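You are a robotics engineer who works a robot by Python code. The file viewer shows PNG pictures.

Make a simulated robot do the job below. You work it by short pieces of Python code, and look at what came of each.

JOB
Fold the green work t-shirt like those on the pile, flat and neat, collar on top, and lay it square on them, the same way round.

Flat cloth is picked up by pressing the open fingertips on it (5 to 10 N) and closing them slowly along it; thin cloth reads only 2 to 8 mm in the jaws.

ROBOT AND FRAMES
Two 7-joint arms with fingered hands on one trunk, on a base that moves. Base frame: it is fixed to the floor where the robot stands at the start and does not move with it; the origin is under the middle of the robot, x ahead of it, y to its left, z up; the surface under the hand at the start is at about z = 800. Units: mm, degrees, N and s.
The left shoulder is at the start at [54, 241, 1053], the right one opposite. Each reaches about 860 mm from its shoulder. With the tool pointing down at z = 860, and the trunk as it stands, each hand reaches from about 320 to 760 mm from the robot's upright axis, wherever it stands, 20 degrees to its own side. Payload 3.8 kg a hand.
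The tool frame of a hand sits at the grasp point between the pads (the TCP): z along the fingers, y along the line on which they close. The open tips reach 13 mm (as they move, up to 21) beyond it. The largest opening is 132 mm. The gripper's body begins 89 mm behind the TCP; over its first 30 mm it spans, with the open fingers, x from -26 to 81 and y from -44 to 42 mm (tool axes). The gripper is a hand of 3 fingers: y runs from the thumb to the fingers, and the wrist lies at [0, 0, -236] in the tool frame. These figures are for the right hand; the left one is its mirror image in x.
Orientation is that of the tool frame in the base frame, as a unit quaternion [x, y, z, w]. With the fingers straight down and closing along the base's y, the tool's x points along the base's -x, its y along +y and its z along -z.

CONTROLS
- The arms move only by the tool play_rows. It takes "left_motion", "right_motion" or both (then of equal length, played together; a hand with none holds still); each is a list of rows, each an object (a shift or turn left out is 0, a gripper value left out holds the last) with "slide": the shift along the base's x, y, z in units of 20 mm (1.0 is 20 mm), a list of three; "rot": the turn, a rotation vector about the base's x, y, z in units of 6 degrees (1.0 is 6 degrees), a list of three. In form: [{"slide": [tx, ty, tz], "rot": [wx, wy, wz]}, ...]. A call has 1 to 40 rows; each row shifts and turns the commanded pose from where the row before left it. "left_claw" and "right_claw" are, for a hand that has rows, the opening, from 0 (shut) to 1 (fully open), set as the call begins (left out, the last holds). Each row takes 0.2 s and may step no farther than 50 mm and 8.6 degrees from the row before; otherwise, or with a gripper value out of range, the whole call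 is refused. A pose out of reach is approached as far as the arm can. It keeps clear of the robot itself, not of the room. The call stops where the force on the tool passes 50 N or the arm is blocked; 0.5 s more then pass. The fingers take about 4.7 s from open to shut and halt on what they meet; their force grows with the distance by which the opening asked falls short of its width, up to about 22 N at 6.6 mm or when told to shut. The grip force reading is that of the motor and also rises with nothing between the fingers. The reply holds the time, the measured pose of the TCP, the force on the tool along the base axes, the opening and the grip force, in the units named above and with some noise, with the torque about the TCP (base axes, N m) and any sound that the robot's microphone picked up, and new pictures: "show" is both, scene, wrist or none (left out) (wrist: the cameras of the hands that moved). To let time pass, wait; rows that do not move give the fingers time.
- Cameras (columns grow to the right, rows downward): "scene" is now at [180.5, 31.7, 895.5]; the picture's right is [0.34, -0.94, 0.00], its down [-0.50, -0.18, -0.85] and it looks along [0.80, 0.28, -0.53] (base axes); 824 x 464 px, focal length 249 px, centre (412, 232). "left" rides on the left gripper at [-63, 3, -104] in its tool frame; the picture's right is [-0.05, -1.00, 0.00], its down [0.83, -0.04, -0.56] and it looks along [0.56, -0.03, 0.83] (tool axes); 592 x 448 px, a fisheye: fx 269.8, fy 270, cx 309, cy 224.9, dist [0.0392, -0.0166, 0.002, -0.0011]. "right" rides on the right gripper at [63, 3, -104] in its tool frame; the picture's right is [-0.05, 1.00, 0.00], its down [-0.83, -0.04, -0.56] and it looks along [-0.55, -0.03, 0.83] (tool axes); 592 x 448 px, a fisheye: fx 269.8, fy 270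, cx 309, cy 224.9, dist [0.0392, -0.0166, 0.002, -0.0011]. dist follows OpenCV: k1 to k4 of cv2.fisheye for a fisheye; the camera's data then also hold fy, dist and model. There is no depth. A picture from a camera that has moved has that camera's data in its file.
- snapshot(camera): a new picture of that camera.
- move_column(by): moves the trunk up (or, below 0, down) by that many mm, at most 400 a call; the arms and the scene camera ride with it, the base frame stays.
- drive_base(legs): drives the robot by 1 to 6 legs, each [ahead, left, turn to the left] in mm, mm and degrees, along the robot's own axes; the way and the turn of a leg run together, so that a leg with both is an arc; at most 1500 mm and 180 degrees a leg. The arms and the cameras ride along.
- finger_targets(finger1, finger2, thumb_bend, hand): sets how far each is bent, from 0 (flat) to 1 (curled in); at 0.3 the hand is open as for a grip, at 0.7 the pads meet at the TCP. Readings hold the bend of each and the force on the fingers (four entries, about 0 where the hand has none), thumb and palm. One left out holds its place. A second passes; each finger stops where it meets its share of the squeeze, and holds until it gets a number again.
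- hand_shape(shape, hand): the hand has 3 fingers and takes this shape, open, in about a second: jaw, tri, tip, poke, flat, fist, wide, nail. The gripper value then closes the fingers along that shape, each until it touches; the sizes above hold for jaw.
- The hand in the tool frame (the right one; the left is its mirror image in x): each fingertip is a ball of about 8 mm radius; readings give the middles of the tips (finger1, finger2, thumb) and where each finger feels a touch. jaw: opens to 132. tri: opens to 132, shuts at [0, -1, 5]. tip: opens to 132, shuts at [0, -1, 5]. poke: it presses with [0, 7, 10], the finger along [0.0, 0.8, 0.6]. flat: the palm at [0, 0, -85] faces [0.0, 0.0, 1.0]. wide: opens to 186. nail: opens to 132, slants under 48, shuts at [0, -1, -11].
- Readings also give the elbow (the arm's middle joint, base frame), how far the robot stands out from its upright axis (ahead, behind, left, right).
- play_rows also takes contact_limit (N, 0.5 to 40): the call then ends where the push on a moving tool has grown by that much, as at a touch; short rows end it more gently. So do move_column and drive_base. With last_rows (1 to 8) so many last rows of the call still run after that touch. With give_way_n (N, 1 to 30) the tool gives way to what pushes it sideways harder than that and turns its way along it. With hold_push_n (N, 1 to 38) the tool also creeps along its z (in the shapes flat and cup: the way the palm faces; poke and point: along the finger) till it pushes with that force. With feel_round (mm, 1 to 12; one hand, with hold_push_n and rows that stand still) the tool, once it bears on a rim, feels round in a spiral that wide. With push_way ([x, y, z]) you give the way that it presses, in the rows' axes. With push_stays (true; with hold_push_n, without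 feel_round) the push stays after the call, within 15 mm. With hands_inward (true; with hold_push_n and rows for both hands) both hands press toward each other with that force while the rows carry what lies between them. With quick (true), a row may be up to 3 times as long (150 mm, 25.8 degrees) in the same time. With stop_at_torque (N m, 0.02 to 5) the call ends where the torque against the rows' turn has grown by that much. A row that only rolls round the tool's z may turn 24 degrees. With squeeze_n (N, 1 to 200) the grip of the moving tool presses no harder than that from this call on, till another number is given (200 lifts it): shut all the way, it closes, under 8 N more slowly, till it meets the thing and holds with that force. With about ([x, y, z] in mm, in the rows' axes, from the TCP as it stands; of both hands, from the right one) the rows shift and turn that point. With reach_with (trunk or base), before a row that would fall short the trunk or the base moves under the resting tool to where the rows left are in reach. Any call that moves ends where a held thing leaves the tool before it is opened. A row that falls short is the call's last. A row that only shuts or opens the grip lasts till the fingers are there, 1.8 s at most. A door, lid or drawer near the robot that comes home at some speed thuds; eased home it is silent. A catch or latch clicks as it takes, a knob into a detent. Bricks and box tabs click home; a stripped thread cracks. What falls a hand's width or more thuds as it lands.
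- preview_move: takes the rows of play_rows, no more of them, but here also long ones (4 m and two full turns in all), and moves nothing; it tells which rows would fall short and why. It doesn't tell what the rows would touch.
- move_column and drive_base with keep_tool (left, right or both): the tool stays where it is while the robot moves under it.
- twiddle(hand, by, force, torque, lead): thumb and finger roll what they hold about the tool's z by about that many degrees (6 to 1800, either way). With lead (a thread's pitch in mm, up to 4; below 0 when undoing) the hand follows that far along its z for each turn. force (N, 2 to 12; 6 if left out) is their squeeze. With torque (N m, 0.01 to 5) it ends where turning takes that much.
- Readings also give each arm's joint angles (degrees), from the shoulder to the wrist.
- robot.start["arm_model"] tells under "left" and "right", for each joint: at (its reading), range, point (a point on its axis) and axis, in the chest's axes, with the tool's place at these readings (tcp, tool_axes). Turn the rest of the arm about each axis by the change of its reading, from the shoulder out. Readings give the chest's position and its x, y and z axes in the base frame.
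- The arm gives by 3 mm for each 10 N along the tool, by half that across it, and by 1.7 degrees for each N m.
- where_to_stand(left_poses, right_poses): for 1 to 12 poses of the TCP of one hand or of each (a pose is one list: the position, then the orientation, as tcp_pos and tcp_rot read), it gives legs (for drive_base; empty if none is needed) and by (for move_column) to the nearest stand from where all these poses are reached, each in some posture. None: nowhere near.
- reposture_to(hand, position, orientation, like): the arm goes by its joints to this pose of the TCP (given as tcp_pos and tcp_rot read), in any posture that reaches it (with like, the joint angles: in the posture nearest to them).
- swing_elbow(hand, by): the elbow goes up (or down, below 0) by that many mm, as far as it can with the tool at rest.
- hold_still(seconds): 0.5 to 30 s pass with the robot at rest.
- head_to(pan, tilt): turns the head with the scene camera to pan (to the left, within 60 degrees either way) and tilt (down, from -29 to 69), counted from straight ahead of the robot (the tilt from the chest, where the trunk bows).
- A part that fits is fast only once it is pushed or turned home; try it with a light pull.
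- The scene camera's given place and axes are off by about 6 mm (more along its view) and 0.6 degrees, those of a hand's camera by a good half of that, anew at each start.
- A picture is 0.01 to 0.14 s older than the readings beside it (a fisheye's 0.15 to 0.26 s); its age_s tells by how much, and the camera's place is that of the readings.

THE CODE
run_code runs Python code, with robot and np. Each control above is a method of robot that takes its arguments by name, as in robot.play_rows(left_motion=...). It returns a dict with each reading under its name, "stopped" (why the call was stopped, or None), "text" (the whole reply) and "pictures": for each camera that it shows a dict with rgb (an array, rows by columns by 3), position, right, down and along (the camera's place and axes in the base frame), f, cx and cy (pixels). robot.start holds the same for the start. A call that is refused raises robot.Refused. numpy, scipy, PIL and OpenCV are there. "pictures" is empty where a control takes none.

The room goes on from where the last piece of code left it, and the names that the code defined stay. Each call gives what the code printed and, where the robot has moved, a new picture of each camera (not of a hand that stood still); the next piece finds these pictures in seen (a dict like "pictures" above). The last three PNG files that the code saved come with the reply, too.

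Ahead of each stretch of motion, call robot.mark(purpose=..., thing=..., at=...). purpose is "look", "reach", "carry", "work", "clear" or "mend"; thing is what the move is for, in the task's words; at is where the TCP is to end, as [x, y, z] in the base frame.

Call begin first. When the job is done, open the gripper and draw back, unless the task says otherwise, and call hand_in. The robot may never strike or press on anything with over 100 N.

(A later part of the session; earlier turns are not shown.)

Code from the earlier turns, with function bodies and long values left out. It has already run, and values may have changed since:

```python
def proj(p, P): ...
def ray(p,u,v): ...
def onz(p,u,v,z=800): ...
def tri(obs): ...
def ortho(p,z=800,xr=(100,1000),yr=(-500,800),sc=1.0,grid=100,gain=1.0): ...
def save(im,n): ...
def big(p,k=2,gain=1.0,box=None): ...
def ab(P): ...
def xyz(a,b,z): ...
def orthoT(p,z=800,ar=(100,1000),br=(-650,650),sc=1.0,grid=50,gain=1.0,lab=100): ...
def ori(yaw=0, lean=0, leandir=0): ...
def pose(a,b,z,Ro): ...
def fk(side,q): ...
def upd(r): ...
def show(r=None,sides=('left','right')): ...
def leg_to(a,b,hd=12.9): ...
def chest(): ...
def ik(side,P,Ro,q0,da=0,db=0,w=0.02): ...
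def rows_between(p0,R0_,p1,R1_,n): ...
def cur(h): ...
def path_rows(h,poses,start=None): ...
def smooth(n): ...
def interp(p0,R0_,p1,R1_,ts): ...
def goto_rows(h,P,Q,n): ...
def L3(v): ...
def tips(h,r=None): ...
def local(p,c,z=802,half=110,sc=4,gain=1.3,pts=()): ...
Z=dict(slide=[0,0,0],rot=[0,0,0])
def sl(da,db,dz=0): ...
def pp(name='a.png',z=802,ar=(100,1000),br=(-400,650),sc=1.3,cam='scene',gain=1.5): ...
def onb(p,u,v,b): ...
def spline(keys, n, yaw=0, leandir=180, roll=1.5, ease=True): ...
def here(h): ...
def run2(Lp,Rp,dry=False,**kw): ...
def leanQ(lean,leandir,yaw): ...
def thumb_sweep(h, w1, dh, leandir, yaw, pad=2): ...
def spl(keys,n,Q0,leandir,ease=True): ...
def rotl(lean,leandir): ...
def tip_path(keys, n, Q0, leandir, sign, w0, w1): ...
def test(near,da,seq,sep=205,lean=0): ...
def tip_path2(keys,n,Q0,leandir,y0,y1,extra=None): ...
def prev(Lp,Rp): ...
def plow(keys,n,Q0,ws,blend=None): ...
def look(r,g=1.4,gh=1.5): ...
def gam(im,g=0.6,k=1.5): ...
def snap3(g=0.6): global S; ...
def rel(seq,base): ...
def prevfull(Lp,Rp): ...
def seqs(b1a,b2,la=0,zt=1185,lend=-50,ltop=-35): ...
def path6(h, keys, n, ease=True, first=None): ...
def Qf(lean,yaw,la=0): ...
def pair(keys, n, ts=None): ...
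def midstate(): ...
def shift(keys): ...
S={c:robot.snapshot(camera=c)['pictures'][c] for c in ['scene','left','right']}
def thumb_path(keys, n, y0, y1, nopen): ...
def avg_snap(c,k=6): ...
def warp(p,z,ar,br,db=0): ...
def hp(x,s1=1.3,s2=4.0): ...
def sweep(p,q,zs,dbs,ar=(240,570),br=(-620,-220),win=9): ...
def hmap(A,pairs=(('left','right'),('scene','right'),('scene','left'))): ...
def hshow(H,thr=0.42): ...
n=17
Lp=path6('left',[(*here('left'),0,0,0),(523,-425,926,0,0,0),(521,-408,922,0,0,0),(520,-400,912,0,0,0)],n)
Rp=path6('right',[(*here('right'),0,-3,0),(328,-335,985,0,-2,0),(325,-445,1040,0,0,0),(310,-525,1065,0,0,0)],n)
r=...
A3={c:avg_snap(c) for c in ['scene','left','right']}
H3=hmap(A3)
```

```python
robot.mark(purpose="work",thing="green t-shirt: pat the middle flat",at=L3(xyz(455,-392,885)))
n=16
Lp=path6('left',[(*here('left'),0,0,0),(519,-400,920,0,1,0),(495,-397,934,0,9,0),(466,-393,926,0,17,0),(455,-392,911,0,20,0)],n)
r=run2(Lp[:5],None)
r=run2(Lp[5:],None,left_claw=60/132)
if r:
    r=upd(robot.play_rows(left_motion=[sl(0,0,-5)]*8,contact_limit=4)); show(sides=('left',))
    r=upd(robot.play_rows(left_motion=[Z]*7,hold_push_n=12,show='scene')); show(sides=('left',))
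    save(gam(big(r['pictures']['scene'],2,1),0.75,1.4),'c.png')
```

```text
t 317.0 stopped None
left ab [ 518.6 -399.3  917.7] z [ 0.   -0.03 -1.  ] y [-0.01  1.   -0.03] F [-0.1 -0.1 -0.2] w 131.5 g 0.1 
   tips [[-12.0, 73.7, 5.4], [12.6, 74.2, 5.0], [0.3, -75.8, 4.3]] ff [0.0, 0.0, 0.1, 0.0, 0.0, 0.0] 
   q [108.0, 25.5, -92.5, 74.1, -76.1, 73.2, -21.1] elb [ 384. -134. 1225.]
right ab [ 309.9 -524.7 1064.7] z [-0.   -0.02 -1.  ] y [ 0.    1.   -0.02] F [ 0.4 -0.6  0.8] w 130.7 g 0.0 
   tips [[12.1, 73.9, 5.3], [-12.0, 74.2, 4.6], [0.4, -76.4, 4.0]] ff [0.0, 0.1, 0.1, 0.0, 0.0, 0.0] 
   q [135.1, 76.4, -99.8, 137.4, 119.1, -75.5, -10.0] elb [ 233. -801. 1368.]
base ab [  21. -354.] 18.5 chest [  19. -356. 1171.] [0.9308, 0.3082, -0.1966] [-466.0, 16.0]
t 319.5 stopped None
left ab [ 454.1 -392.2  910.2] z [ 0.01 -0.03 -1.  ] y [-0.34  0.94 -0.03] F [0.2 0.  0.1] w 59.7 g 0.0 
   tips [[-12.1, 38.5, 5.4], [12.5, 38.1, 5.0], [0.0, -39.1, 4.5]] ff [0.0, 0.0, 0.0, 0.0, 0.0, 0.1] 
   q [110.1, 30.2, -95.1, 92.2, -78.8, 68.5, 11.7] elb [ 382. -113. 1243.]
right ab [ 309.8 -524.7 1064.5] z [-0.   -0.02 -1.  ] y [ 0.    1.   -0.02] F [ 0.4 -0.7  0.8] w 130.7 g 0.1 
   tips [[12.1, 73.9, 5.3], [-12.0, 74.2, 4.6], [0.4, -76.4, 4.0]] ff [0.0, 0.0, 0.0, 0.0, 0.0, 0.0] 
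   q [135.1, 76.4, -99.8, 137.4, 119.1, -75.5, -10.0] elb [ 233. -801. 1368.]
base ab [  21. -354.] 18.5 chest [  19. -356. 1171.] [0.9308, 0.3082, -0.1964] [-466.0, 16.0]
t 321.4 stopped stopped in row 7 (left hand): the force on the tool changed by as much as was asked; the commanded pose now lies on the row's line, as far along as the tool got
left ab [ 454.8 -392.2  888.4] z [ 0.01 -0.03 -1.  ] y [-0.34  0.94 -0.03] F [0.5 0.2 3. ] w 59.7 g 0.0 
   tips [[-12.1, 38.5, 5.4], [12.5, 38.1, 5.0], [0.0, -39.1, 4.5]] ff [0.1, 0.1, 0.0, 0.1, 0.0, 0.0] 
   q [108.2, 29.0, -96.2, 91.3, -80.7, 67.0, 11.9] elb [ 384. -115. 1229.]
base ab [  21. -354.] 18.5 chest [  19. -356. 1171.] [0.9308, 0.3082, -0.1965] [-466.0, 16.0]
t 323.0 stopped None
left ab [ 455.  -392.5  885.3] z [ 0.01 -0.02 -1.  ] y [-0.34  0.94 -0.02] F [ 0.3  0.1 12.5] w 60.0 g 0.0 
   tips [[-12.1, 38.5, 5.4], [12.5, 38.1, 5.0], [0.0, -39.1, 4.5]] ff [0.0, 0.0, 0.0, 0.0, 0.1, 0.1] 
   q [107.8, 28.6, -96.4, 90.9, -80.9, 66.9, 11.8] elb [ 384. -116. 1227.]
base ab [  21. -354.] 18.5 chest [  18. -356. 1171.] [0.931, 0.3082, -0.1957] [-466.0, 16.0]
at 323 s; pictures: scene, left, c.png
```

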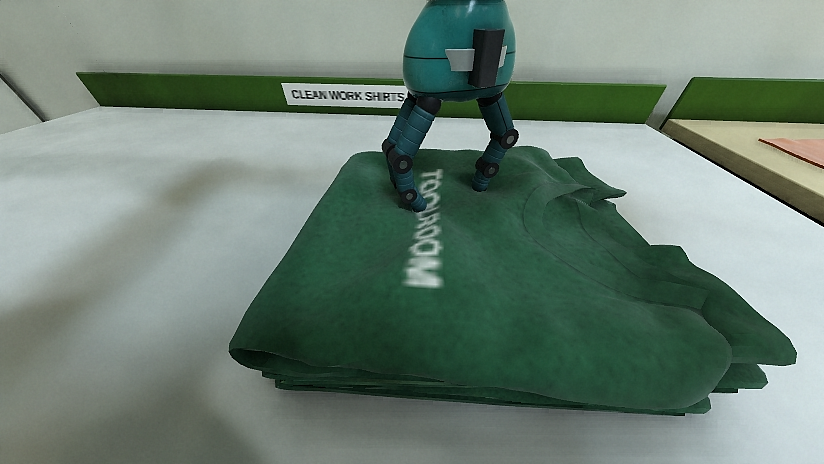

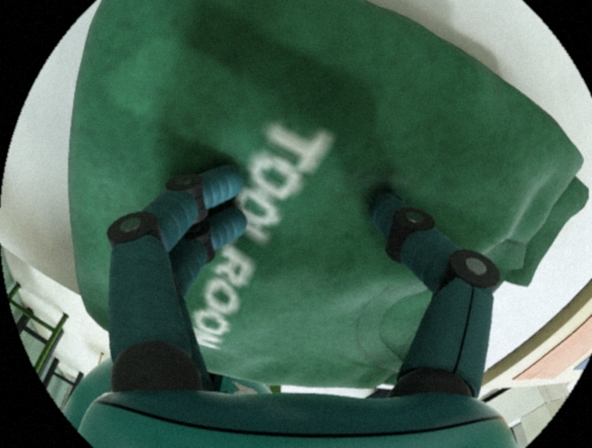

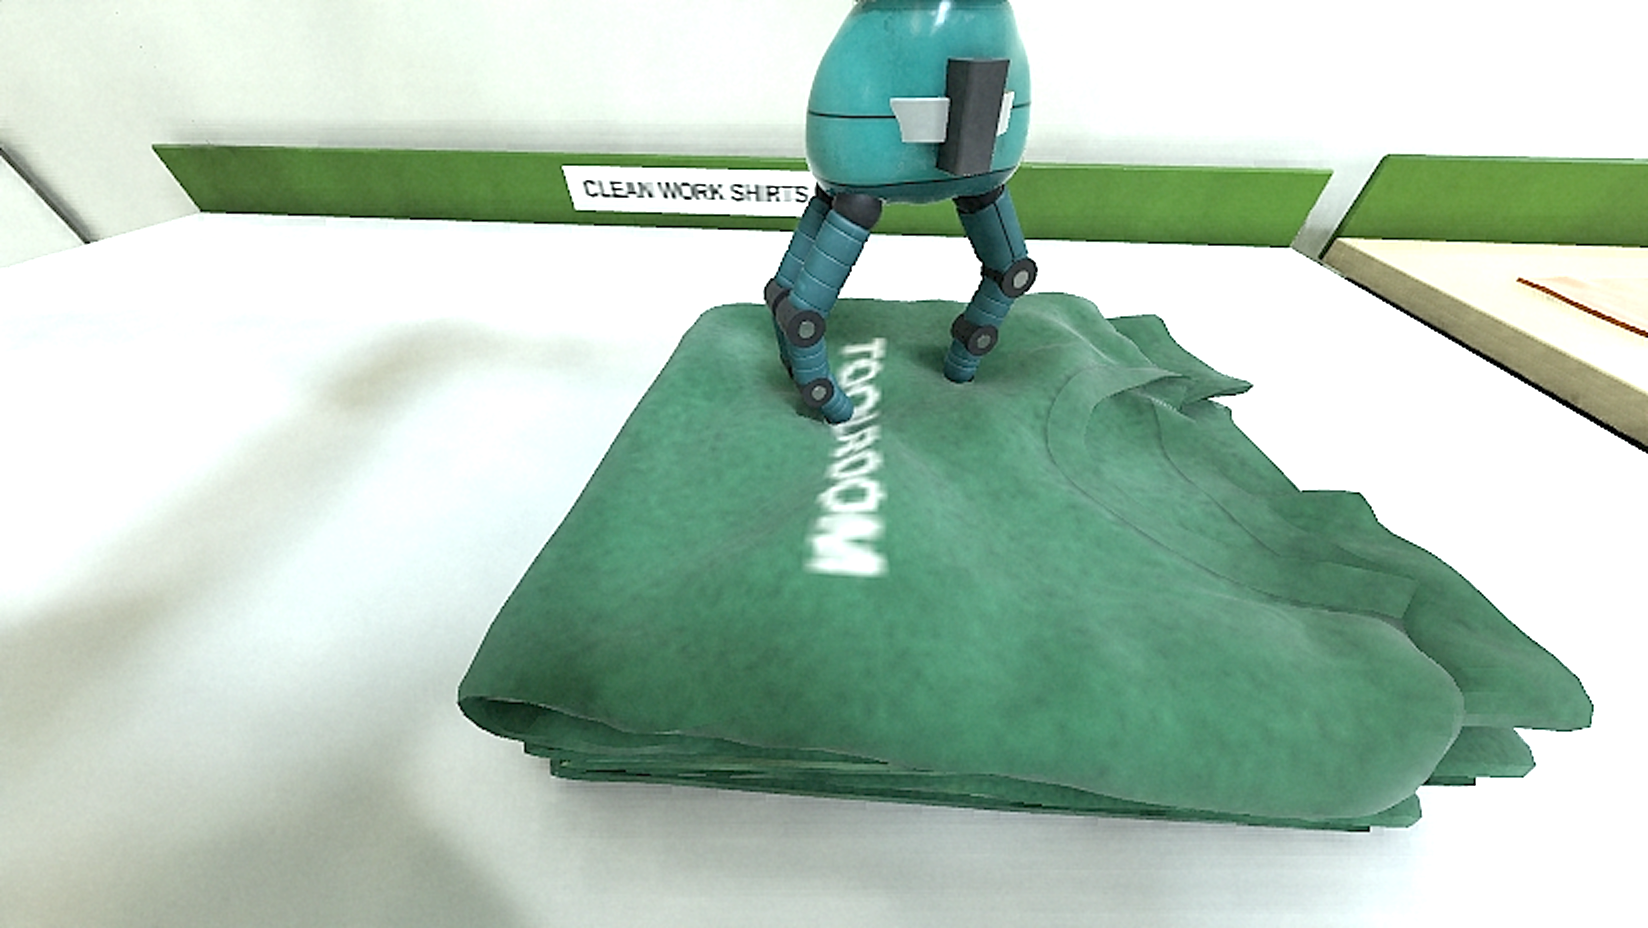

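```python
robot.mark(purpose="clear",thing="green t-shirt on the pile: hands clear",at=L3(xyz(465,-300,1068)))
n=16
Lp=path6('left',[(*here('left'),0,20,0),(455,-390,925,0,18,0),(459,-360,1000,0,9,0),(465,-300,1068,0,0,0)],n)
r=run2(Lp,None,left_claw=1.0,show='both')
robot.hold_still(seconds=2.0)
snap3()
A4={c:avg_snap(c) for c in ['scene','left','right']}
H4=hmap(A4)
top=np.hstack([gam(orthoT(S[c],z,(220,600),(-640,-200),1.36,grid=20,gain=1,lab=40),0.8,1.3) for c,z in [('scene',872),('left',872),('right',868)]])
hm=hshow(H4,0.36); w=min(top.shape[1],hm.shape[1])
save(np.vstack([top[:,:w],hm[:,:w]]),'c.png')
```

```text
t 326.8 stopped None
left ab [ 464.5 -299.4 1063.7] z [-0.   -0.03 -1.  ] y [-0.    1.   -0.03] F [ 0.3  0.1 -0.1] w 131.5 g 0.0 
   tips [[-12.0, 74.1, 4.5], [11.7, 73.8, 5.8], [0.1, -75.1, 4.0]] ff [0.1, 0.1, 0.0, 0.0, 0.0, 0.0] 
   q [117.4, 50.0, -85.0, 98.3, -67.9, 84.0, -18.6] elb [ 344.  -18. 1312.]
right ab [ 309.8 -524.8 1064.5] z [-0.   -0.02 -1.  ] y [ 0.    1.   -0.02] F [ 0.3 -0.6  0.8] w 130.7 g 0.1 
   tips [[12.1, 73.9, 5.3], [-12.0, 74.2, 4.6], [0.4, -76.4, 4.0]] ff [0.0, 0.0, 0.0, 0.0, 0.0, 0.0] 
   q [134.8, 76.2, -100.0, 137.4, 118.9, -75.3, -10.1] elb [ 233. -801. 1369.]
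base ab [  21. -354.] 18.5 chest [  18. -356. 1171.] [0.9314, 0.3084, -0.1936] [-466.0, 16.0]
left right db 0 0.3
scene right db -3 0.35
scene left db 1 0.33
at 329 s; pictures: scene, left, a.png, b.png, c.png
```

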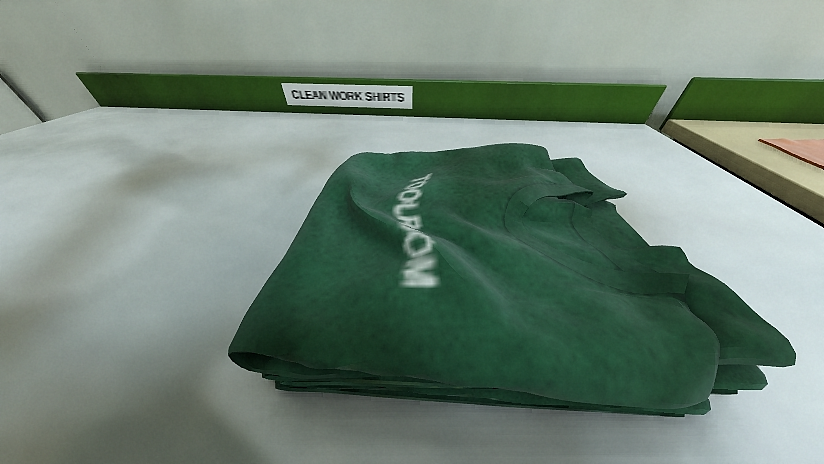

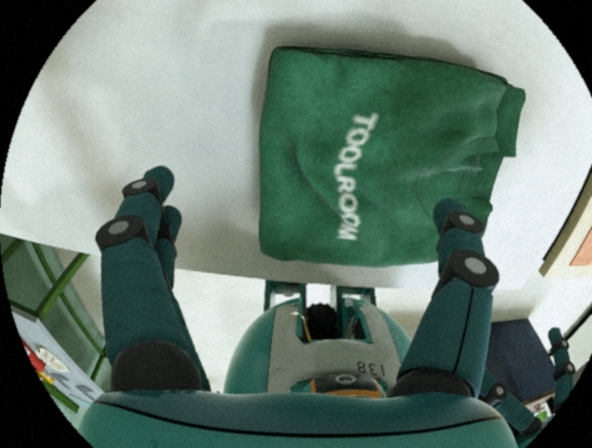

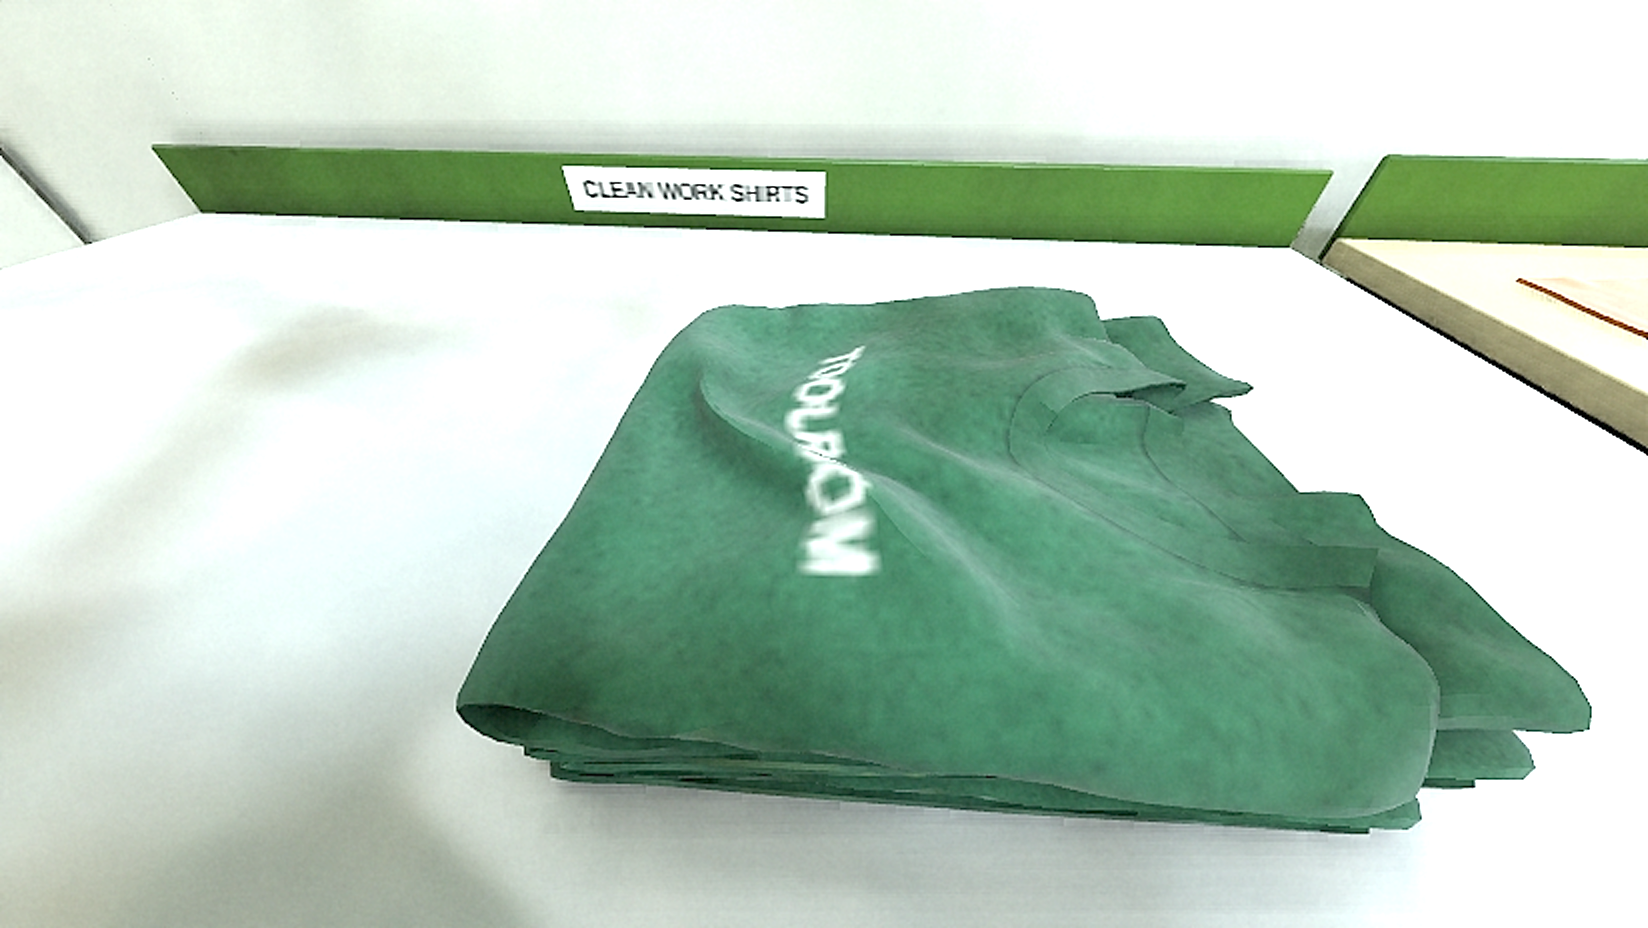

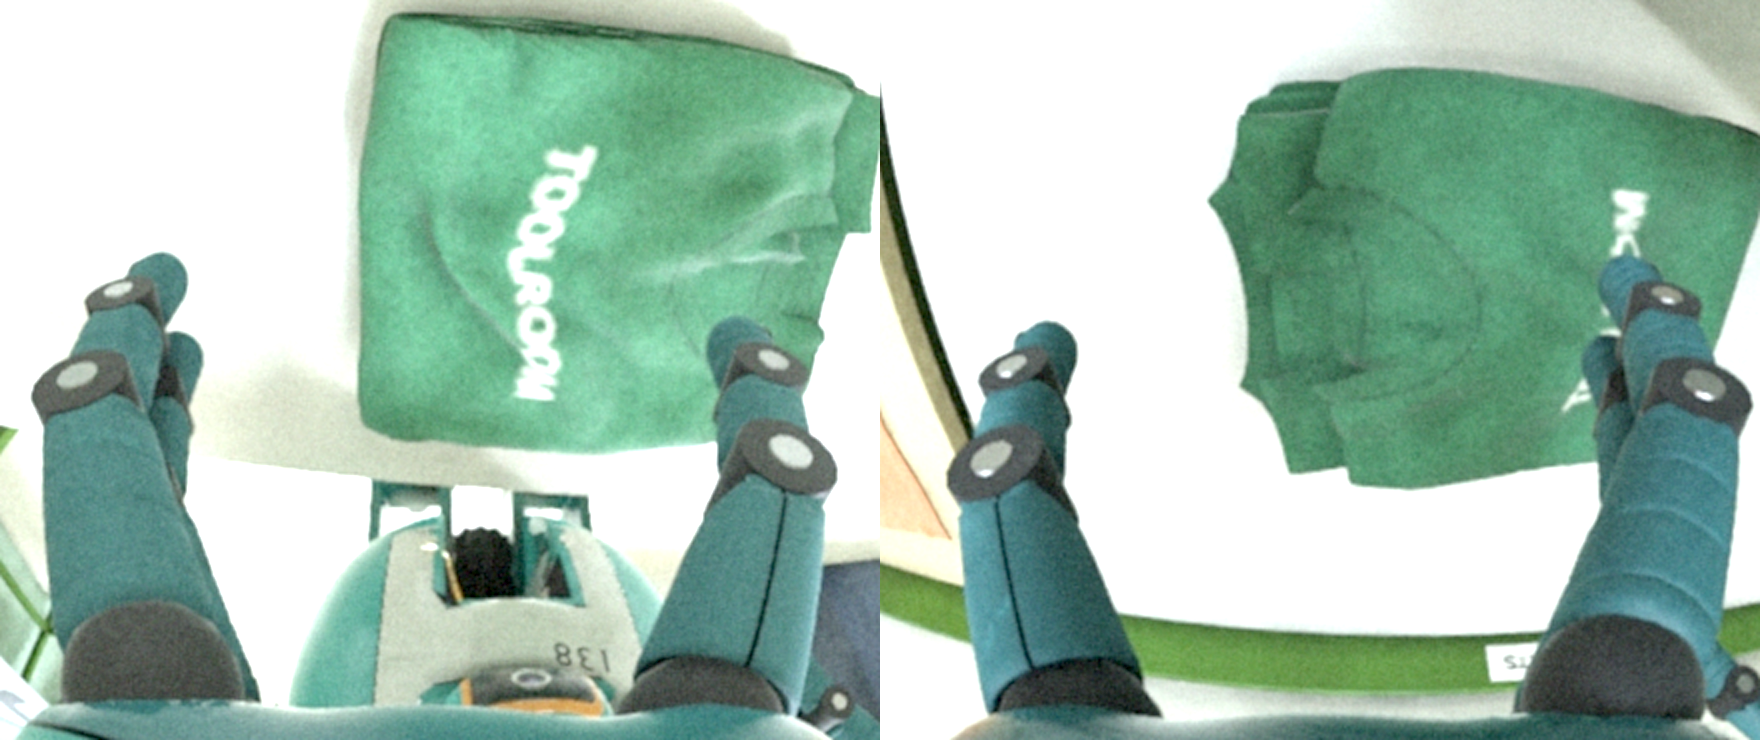

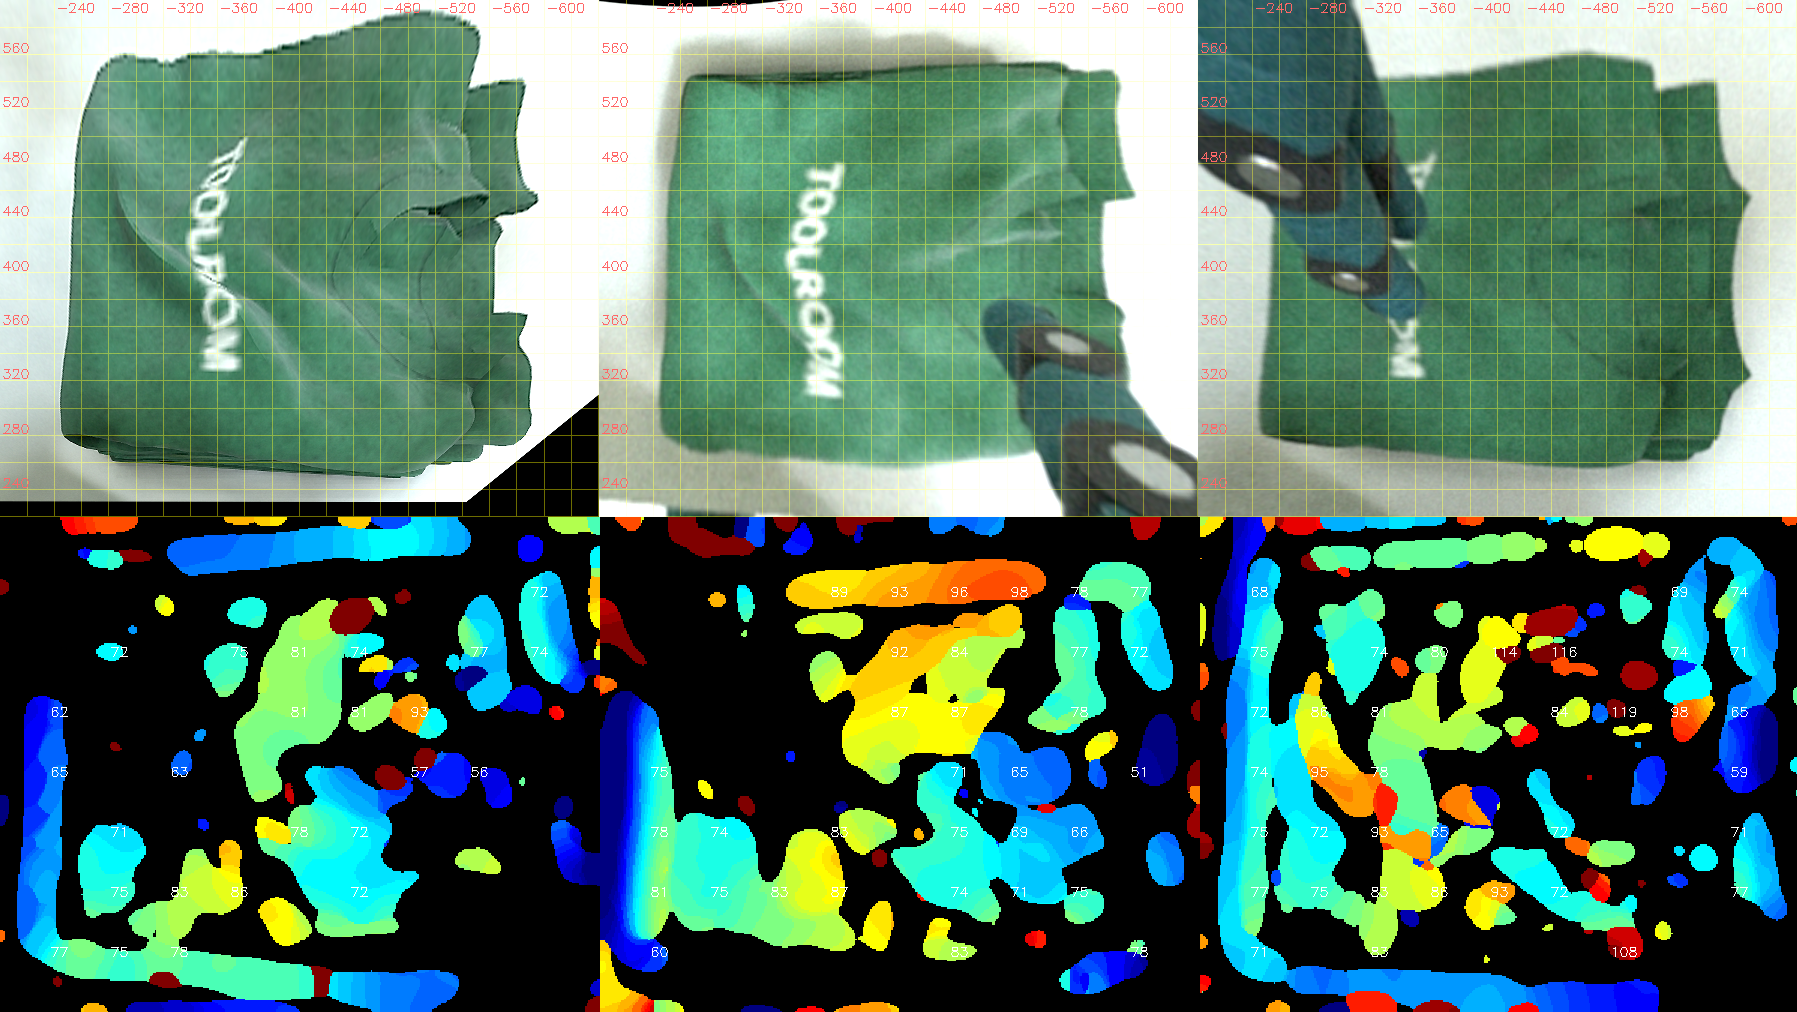

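```python
robot.mark(purpose="mend",thing="green t-shirt: stroke out the wrinkle on the chest",at=L3(xyz(419,-454,886)))
n=19
Lp=path6('left',[(*here('left'),0,0,0),(445,-355,1015,-4,0,0),(424,-410,955,-9,0,0),(415,-430,912,-12,0,0)],n)
r=run2(Lp,None,left_claw=26/132)
if r:
    r=upd(robot.play_rows(left_motion=[sl(0,0,-4)]*9,contact_limit=1.5,show='both')); show(sides=('left',))
    print([ab(t).round(1) for t in tips('left')]); snap3()
```

```text
t 332.8 stopped None
left ab [ 414.4 -430.1  911.5] z [-0.   -0.23 -0.97] y [ 0.    0.97 -0.23] F [ 0.3  0.2 -0.3] w 25.8 g 0.1 
   tips [[-11.0, 21.4, 5.3], [12.3, 20.2, 5.0], [-0.4, -22.0, 4.7]] ff [0.1, 0.0, 0.1, 0.1, 0.0, 0.0] 
   q [105.8, 32.9, -90.4, 101.8, -84.6, 59.8, -0.8] elb [ 383.  -90. 1226.]
right ab [ 309.7 -524.9 1064.5] z [-0.   -0.02 -1.  ] y [ 0.    1.   -0.02] F [ 0.4 -0.8  0.9] w 130.7 g 0.1 
   tips [[12.1, 73.9, 5.3], [-12.0, 74.2, 4.6], [0.4, -76.4, 4.0]] ff [0.0, 0.1, 0.1, 0.0, 0.1, 0.0] 
   q [134.9, 76.3, -99.9, 137.4, 119.0, -75.4, -10.1] elb [ 233. -801. 1368.]
base ab [  21. -354.] 18.5 chest [  18. -356. 1171.] [0.9312, 0.3083, -0.1944] [-466.0, 16.0]
t 334.8 stopped stopped in row 7 (left hand): the force on the tool changed by as much as was asked; the commanded pose now lies on the row's line, as far along as the tool got
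left ab [ 415.4 -430.3  890. ] z [-0.   -0.23 -0.97] y [-0.    0.97 -0.23] F [0.4 0.3 1.4] w 25.8 g 0.0 
   tips [[-11.0, 21.4, 5.3], [12.0, 21.3, 5.4], [-0.4, -22.0, 4.7]] ff [0.1, 0.1, 0.0, 0.0, 0.1, 0.0] 
   q [103.9, 31.7, -91.8, 100.8, -86.9, 58.4, -0.5] elb [ 384.  -94. 1213.]
base ab [  21. -354.] 18.5 chest [  18. -356. 1171.] [0.9312, 0.3083, -0.1943] [-466.0, 15.0]
[array([ 426.4, -410.7,  879.9]), array([ 403.4, -410.8,  879.9]), array([ 415.8, -452.8,  890.5])]
at 335 s; pictures: scene, left, a.png, b.png
```

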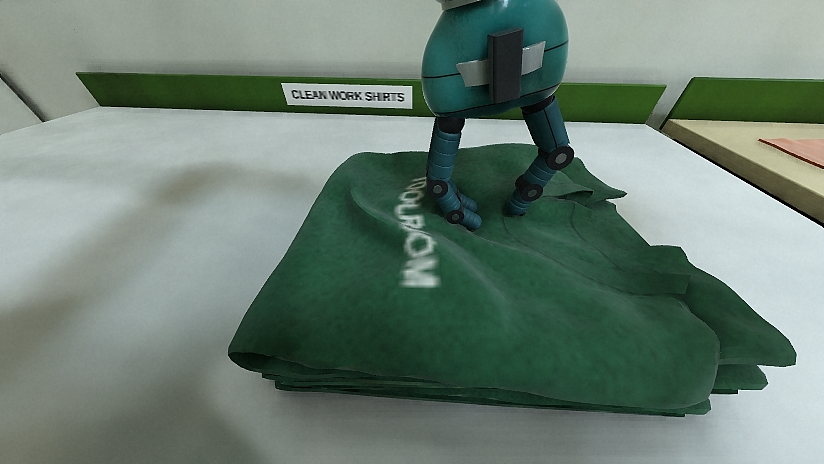

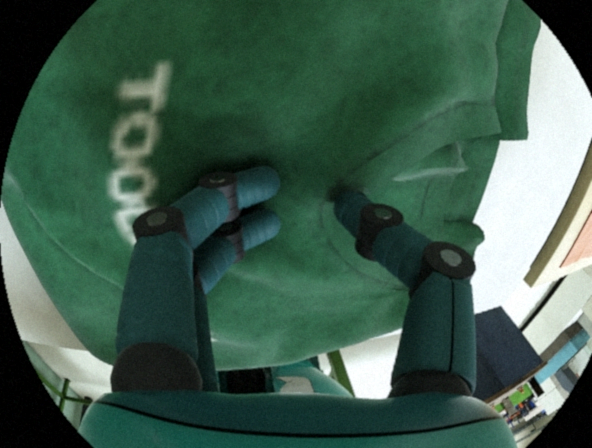

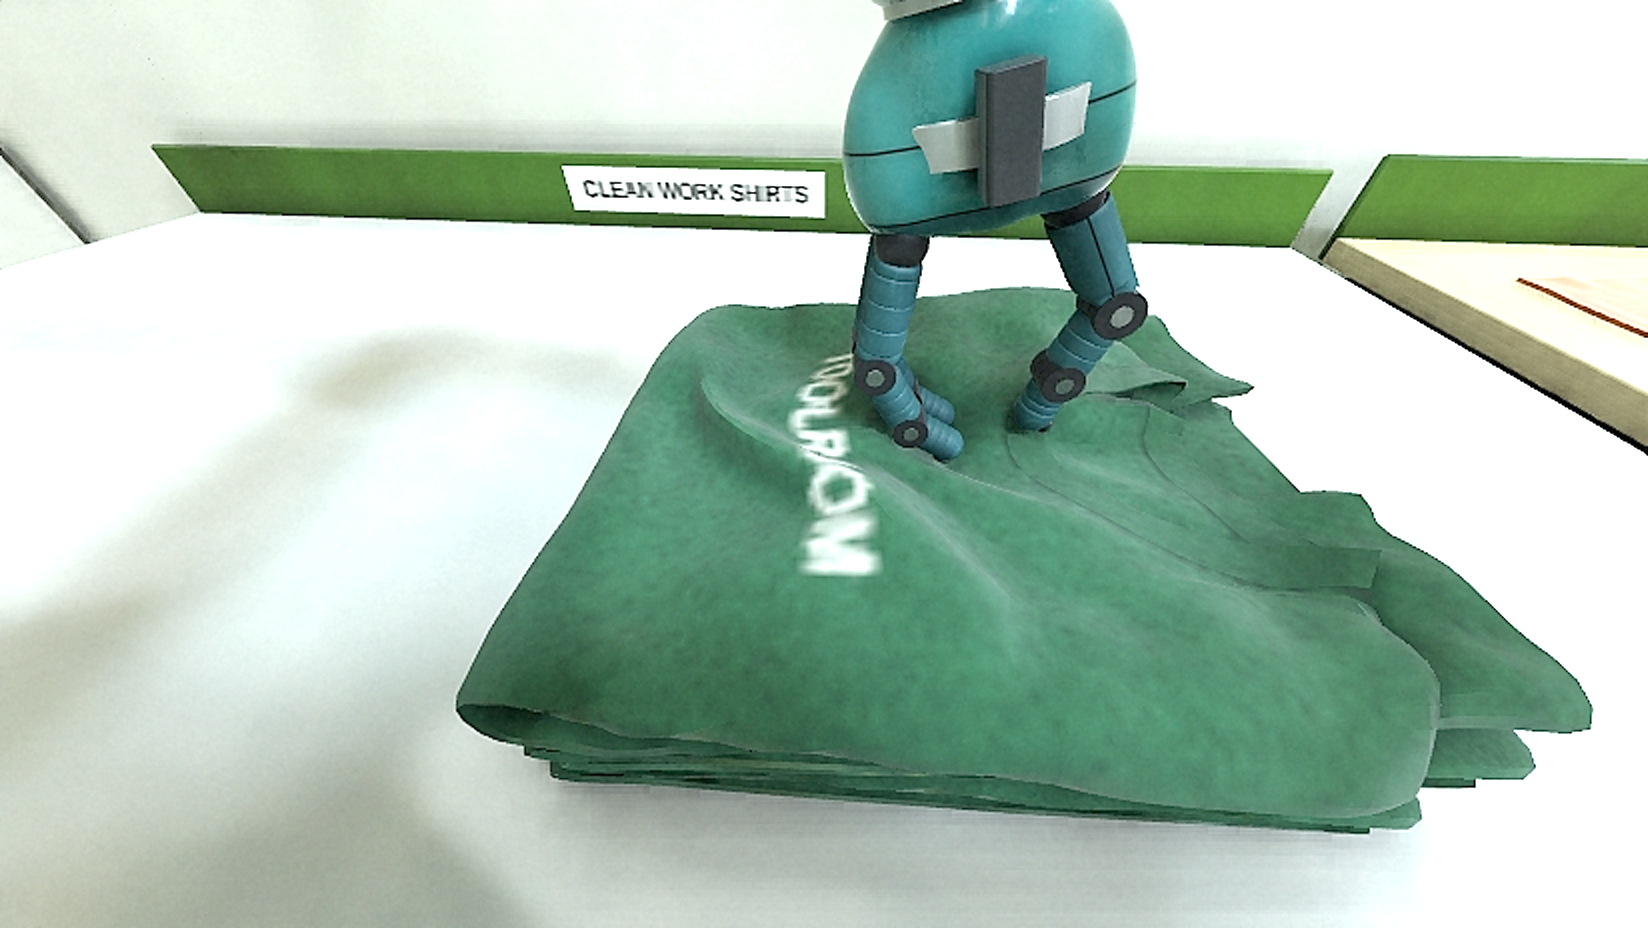

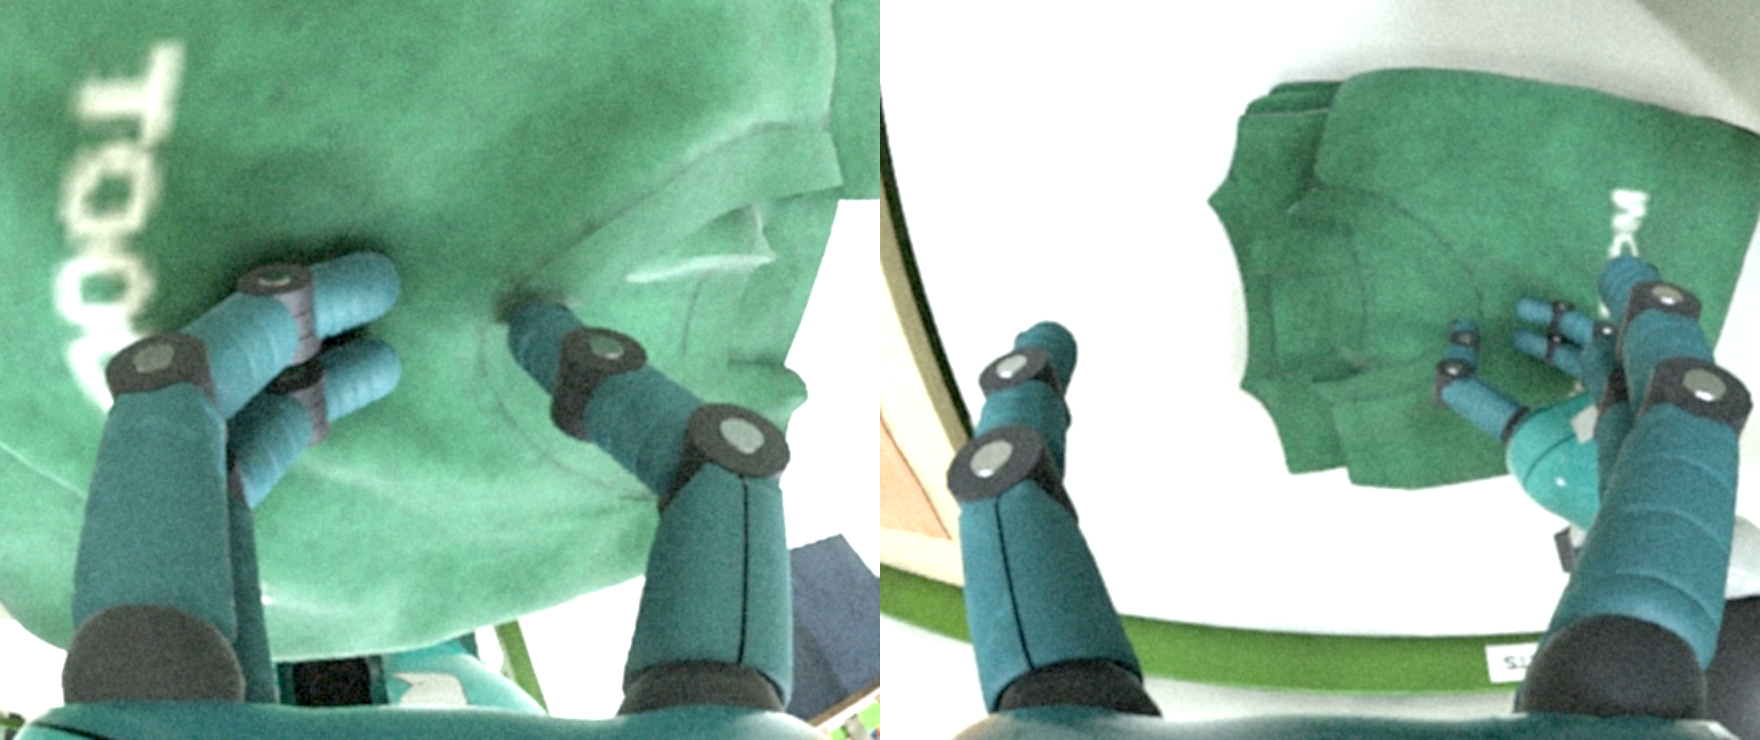

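```python
r=upd(robot.play_rows(left_motion=[sl(0,-3,0)]*8,hold_push_n=2,push_way=[0,0,-1],show='both')); show(sides=('left',))
print([ab(t).round(1) for t in tips('left')]); snap3()
```

```text
t 336.8 stopped None
left ab [ 414.9 -453.   889.3] z [-0.   -0.23 -0.97] y [-0.    0.97 -0.23] F [-0.1  1.1  1.2] w 26.2 g 0.1 
   tips [[-11.0, 21.4, 5.3], [12.0, 21.3, 5.4], [-0.4, -22.0, 4.7]] ff [0.0, 0.0, 0.0, 0.1, 0.0, 0.1] 
   q [104.3, 27.8, -91.2, 97.3, -86.5, 59.0, -0.1] elb [ 385. -115. 1209.]
base ab [  21. -354.] 18.5 chest [  18. -356. 1171.] [0.9312, 0.3083, -0.1943] [-466.0, 15.0]
[array([ 425.9, -433.4,  879.2]), array([ 402.9, -433.5,  879.2]), array([ 415.3, -475.5,  889.8])]
at 337 s; pictures: scene, left, a.png, b.png
```

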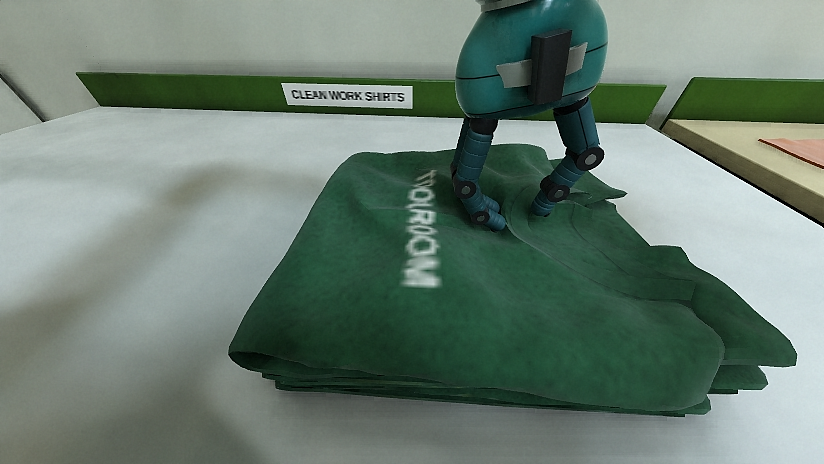

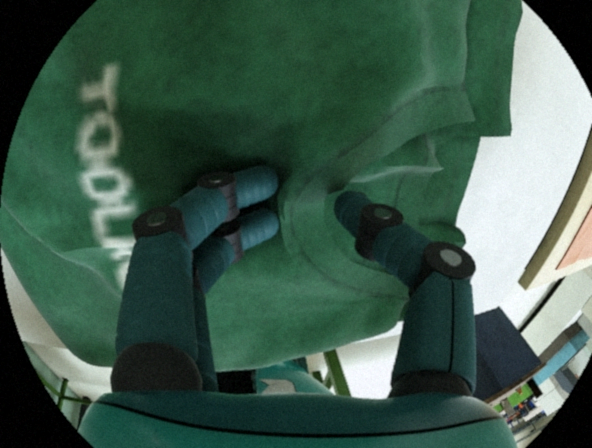

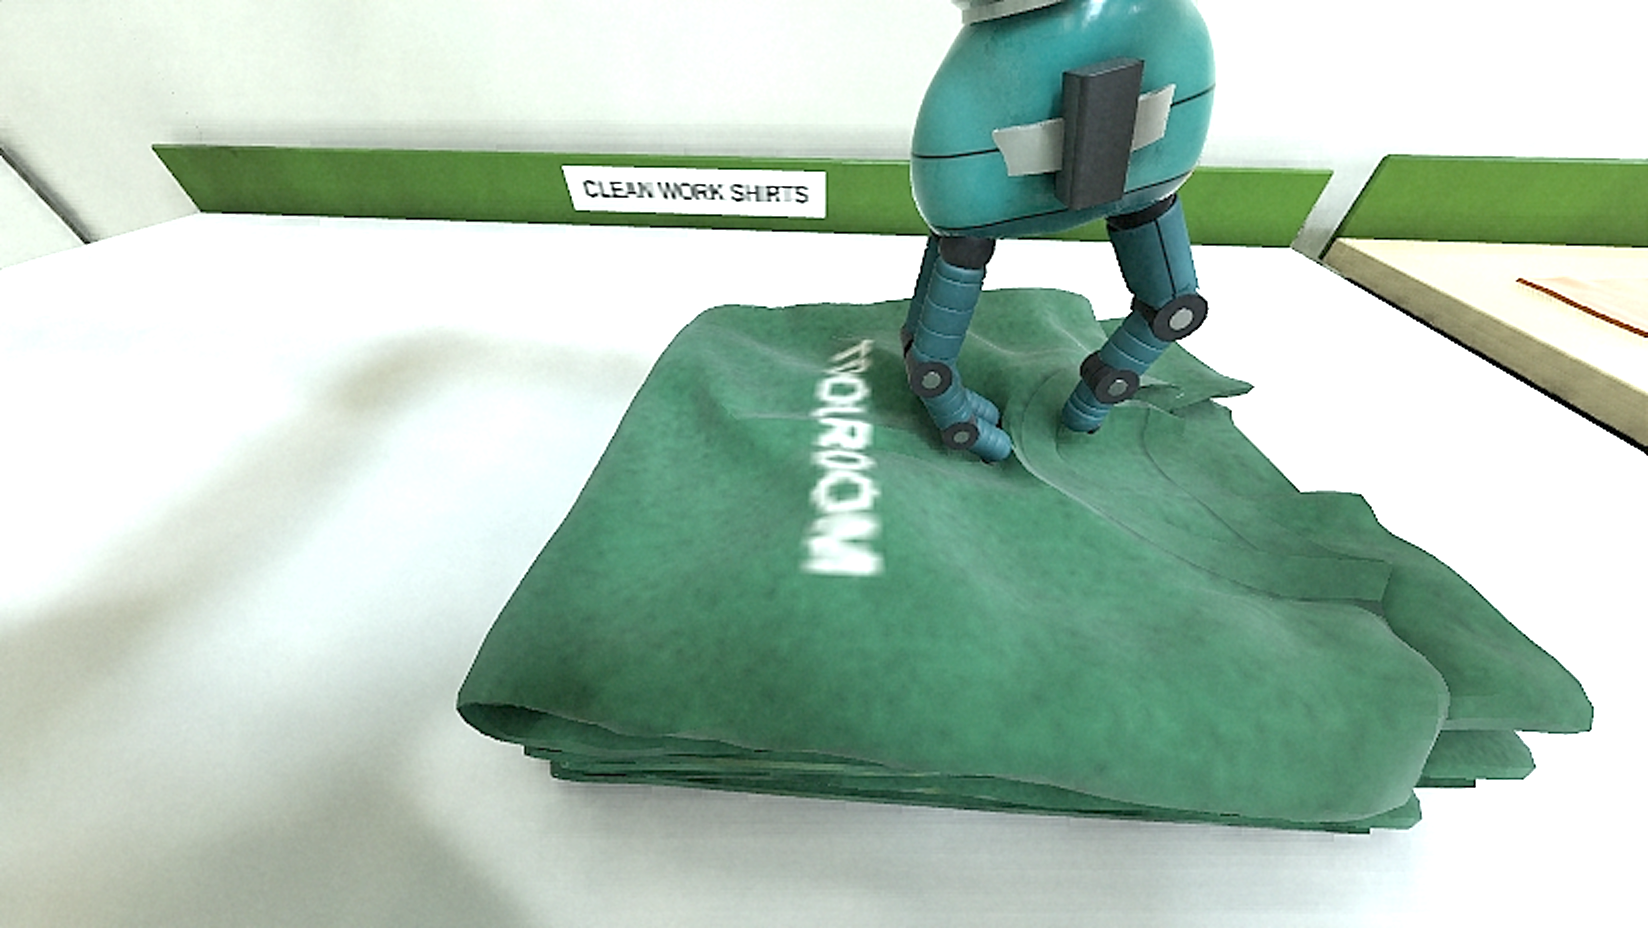

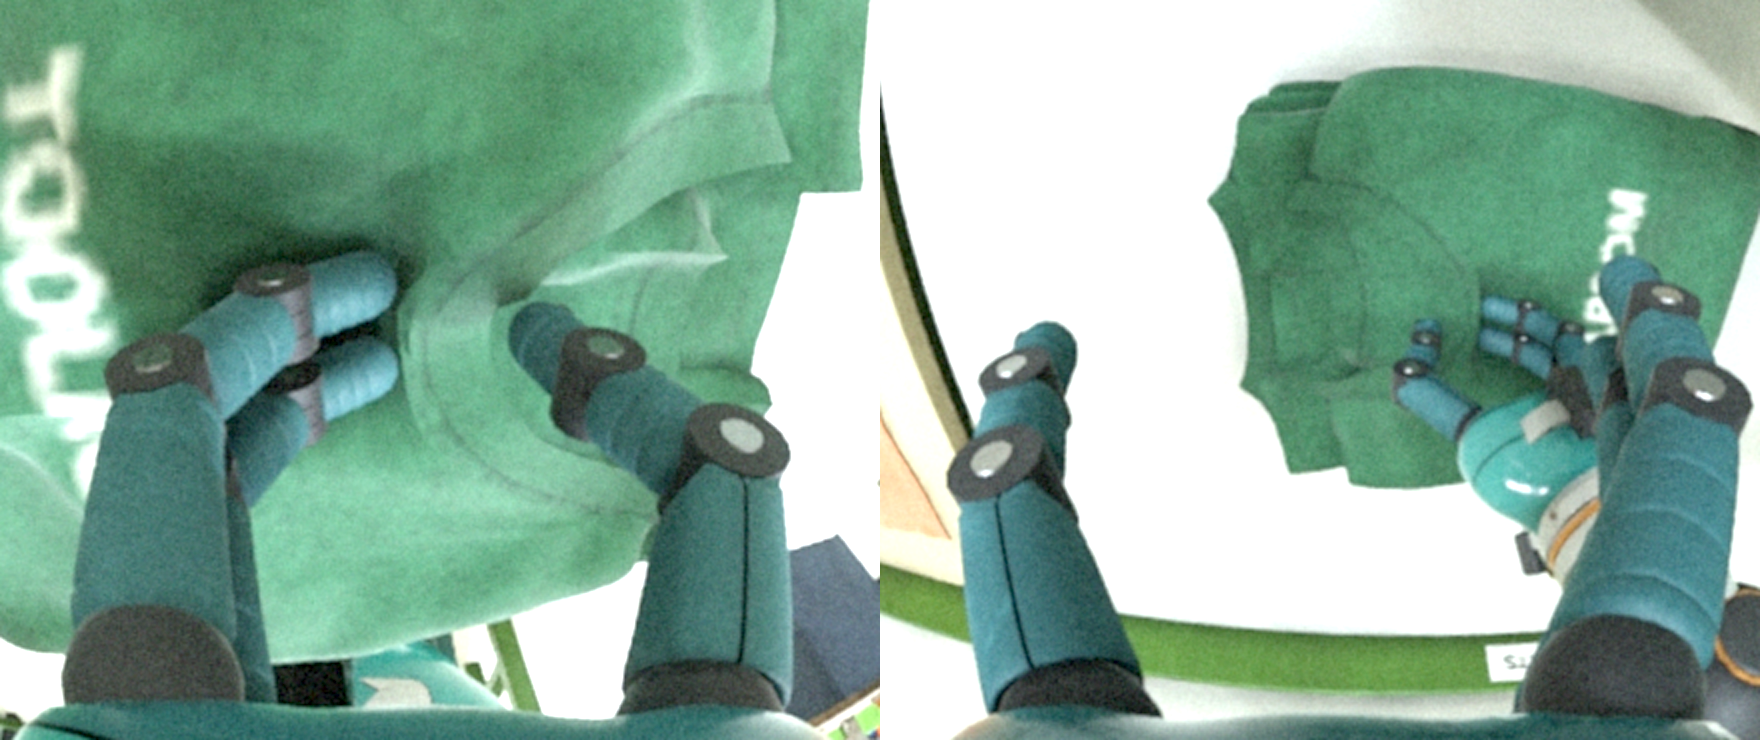

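```python
snap3()
show()
print(here('left'), tips('left'))
```

```text
t 336.8 stopped None
left ab [ 414.9 -453.   889.3] z [-0.   -0.23 -0.97] y [-0.    0.97 -0.23] F [-0.1  1.1  1.2] w 26.2 g 0.1 
   tips [[-11.0, 21.4, 5.3], [12.0, 21.3, 5.4], [-0.4, -22.0, 4.7]] ff [0.0, 0.0, 0.0, 0.1, 0.0, 0.1] 
   q [104.3, 27.8, -91.2, 97.3, -86.5, 59.0, -0.1] elb [ 385. -115. 1209.]
right ab [ 309.7 -524.7 1064.6] z [-0.   -0.02 -1.  ] y [ 0.    1.   -0.02] F [ 0.3 -0.6  1. ] w 130.7 g 0.1 
   tips [[12.1, 73.9, 5.3], [-12.0, 74.2, 4.6], [0.4, -76.4, 4.0]] ff [0.1, 0.0, 0.0, 0.0, 0.1, 0.1] 
   q [134.9, 76.3, -99.9, 137.4, 119.0, -75.4, -10.1] elb [ 233. -801. 1368.]
base ab [  21. -354.] 18.5 chest [  18. -356. 1171.] [0.9312, 0.3083, -0.1943] [-466.0, 15.0]
[np.float64(414.9142583061124), np.float64(-453.0278780100499), np.float64(889.3)] [[ 540.93443328 -276.81733353  879.22649931]
 [ 519.14903703 -284.19389847  879.17358521]
 [ 544.18186085 -320.11447967  889.76648744]]
at 337 s; pictures: a.png, b.png
```

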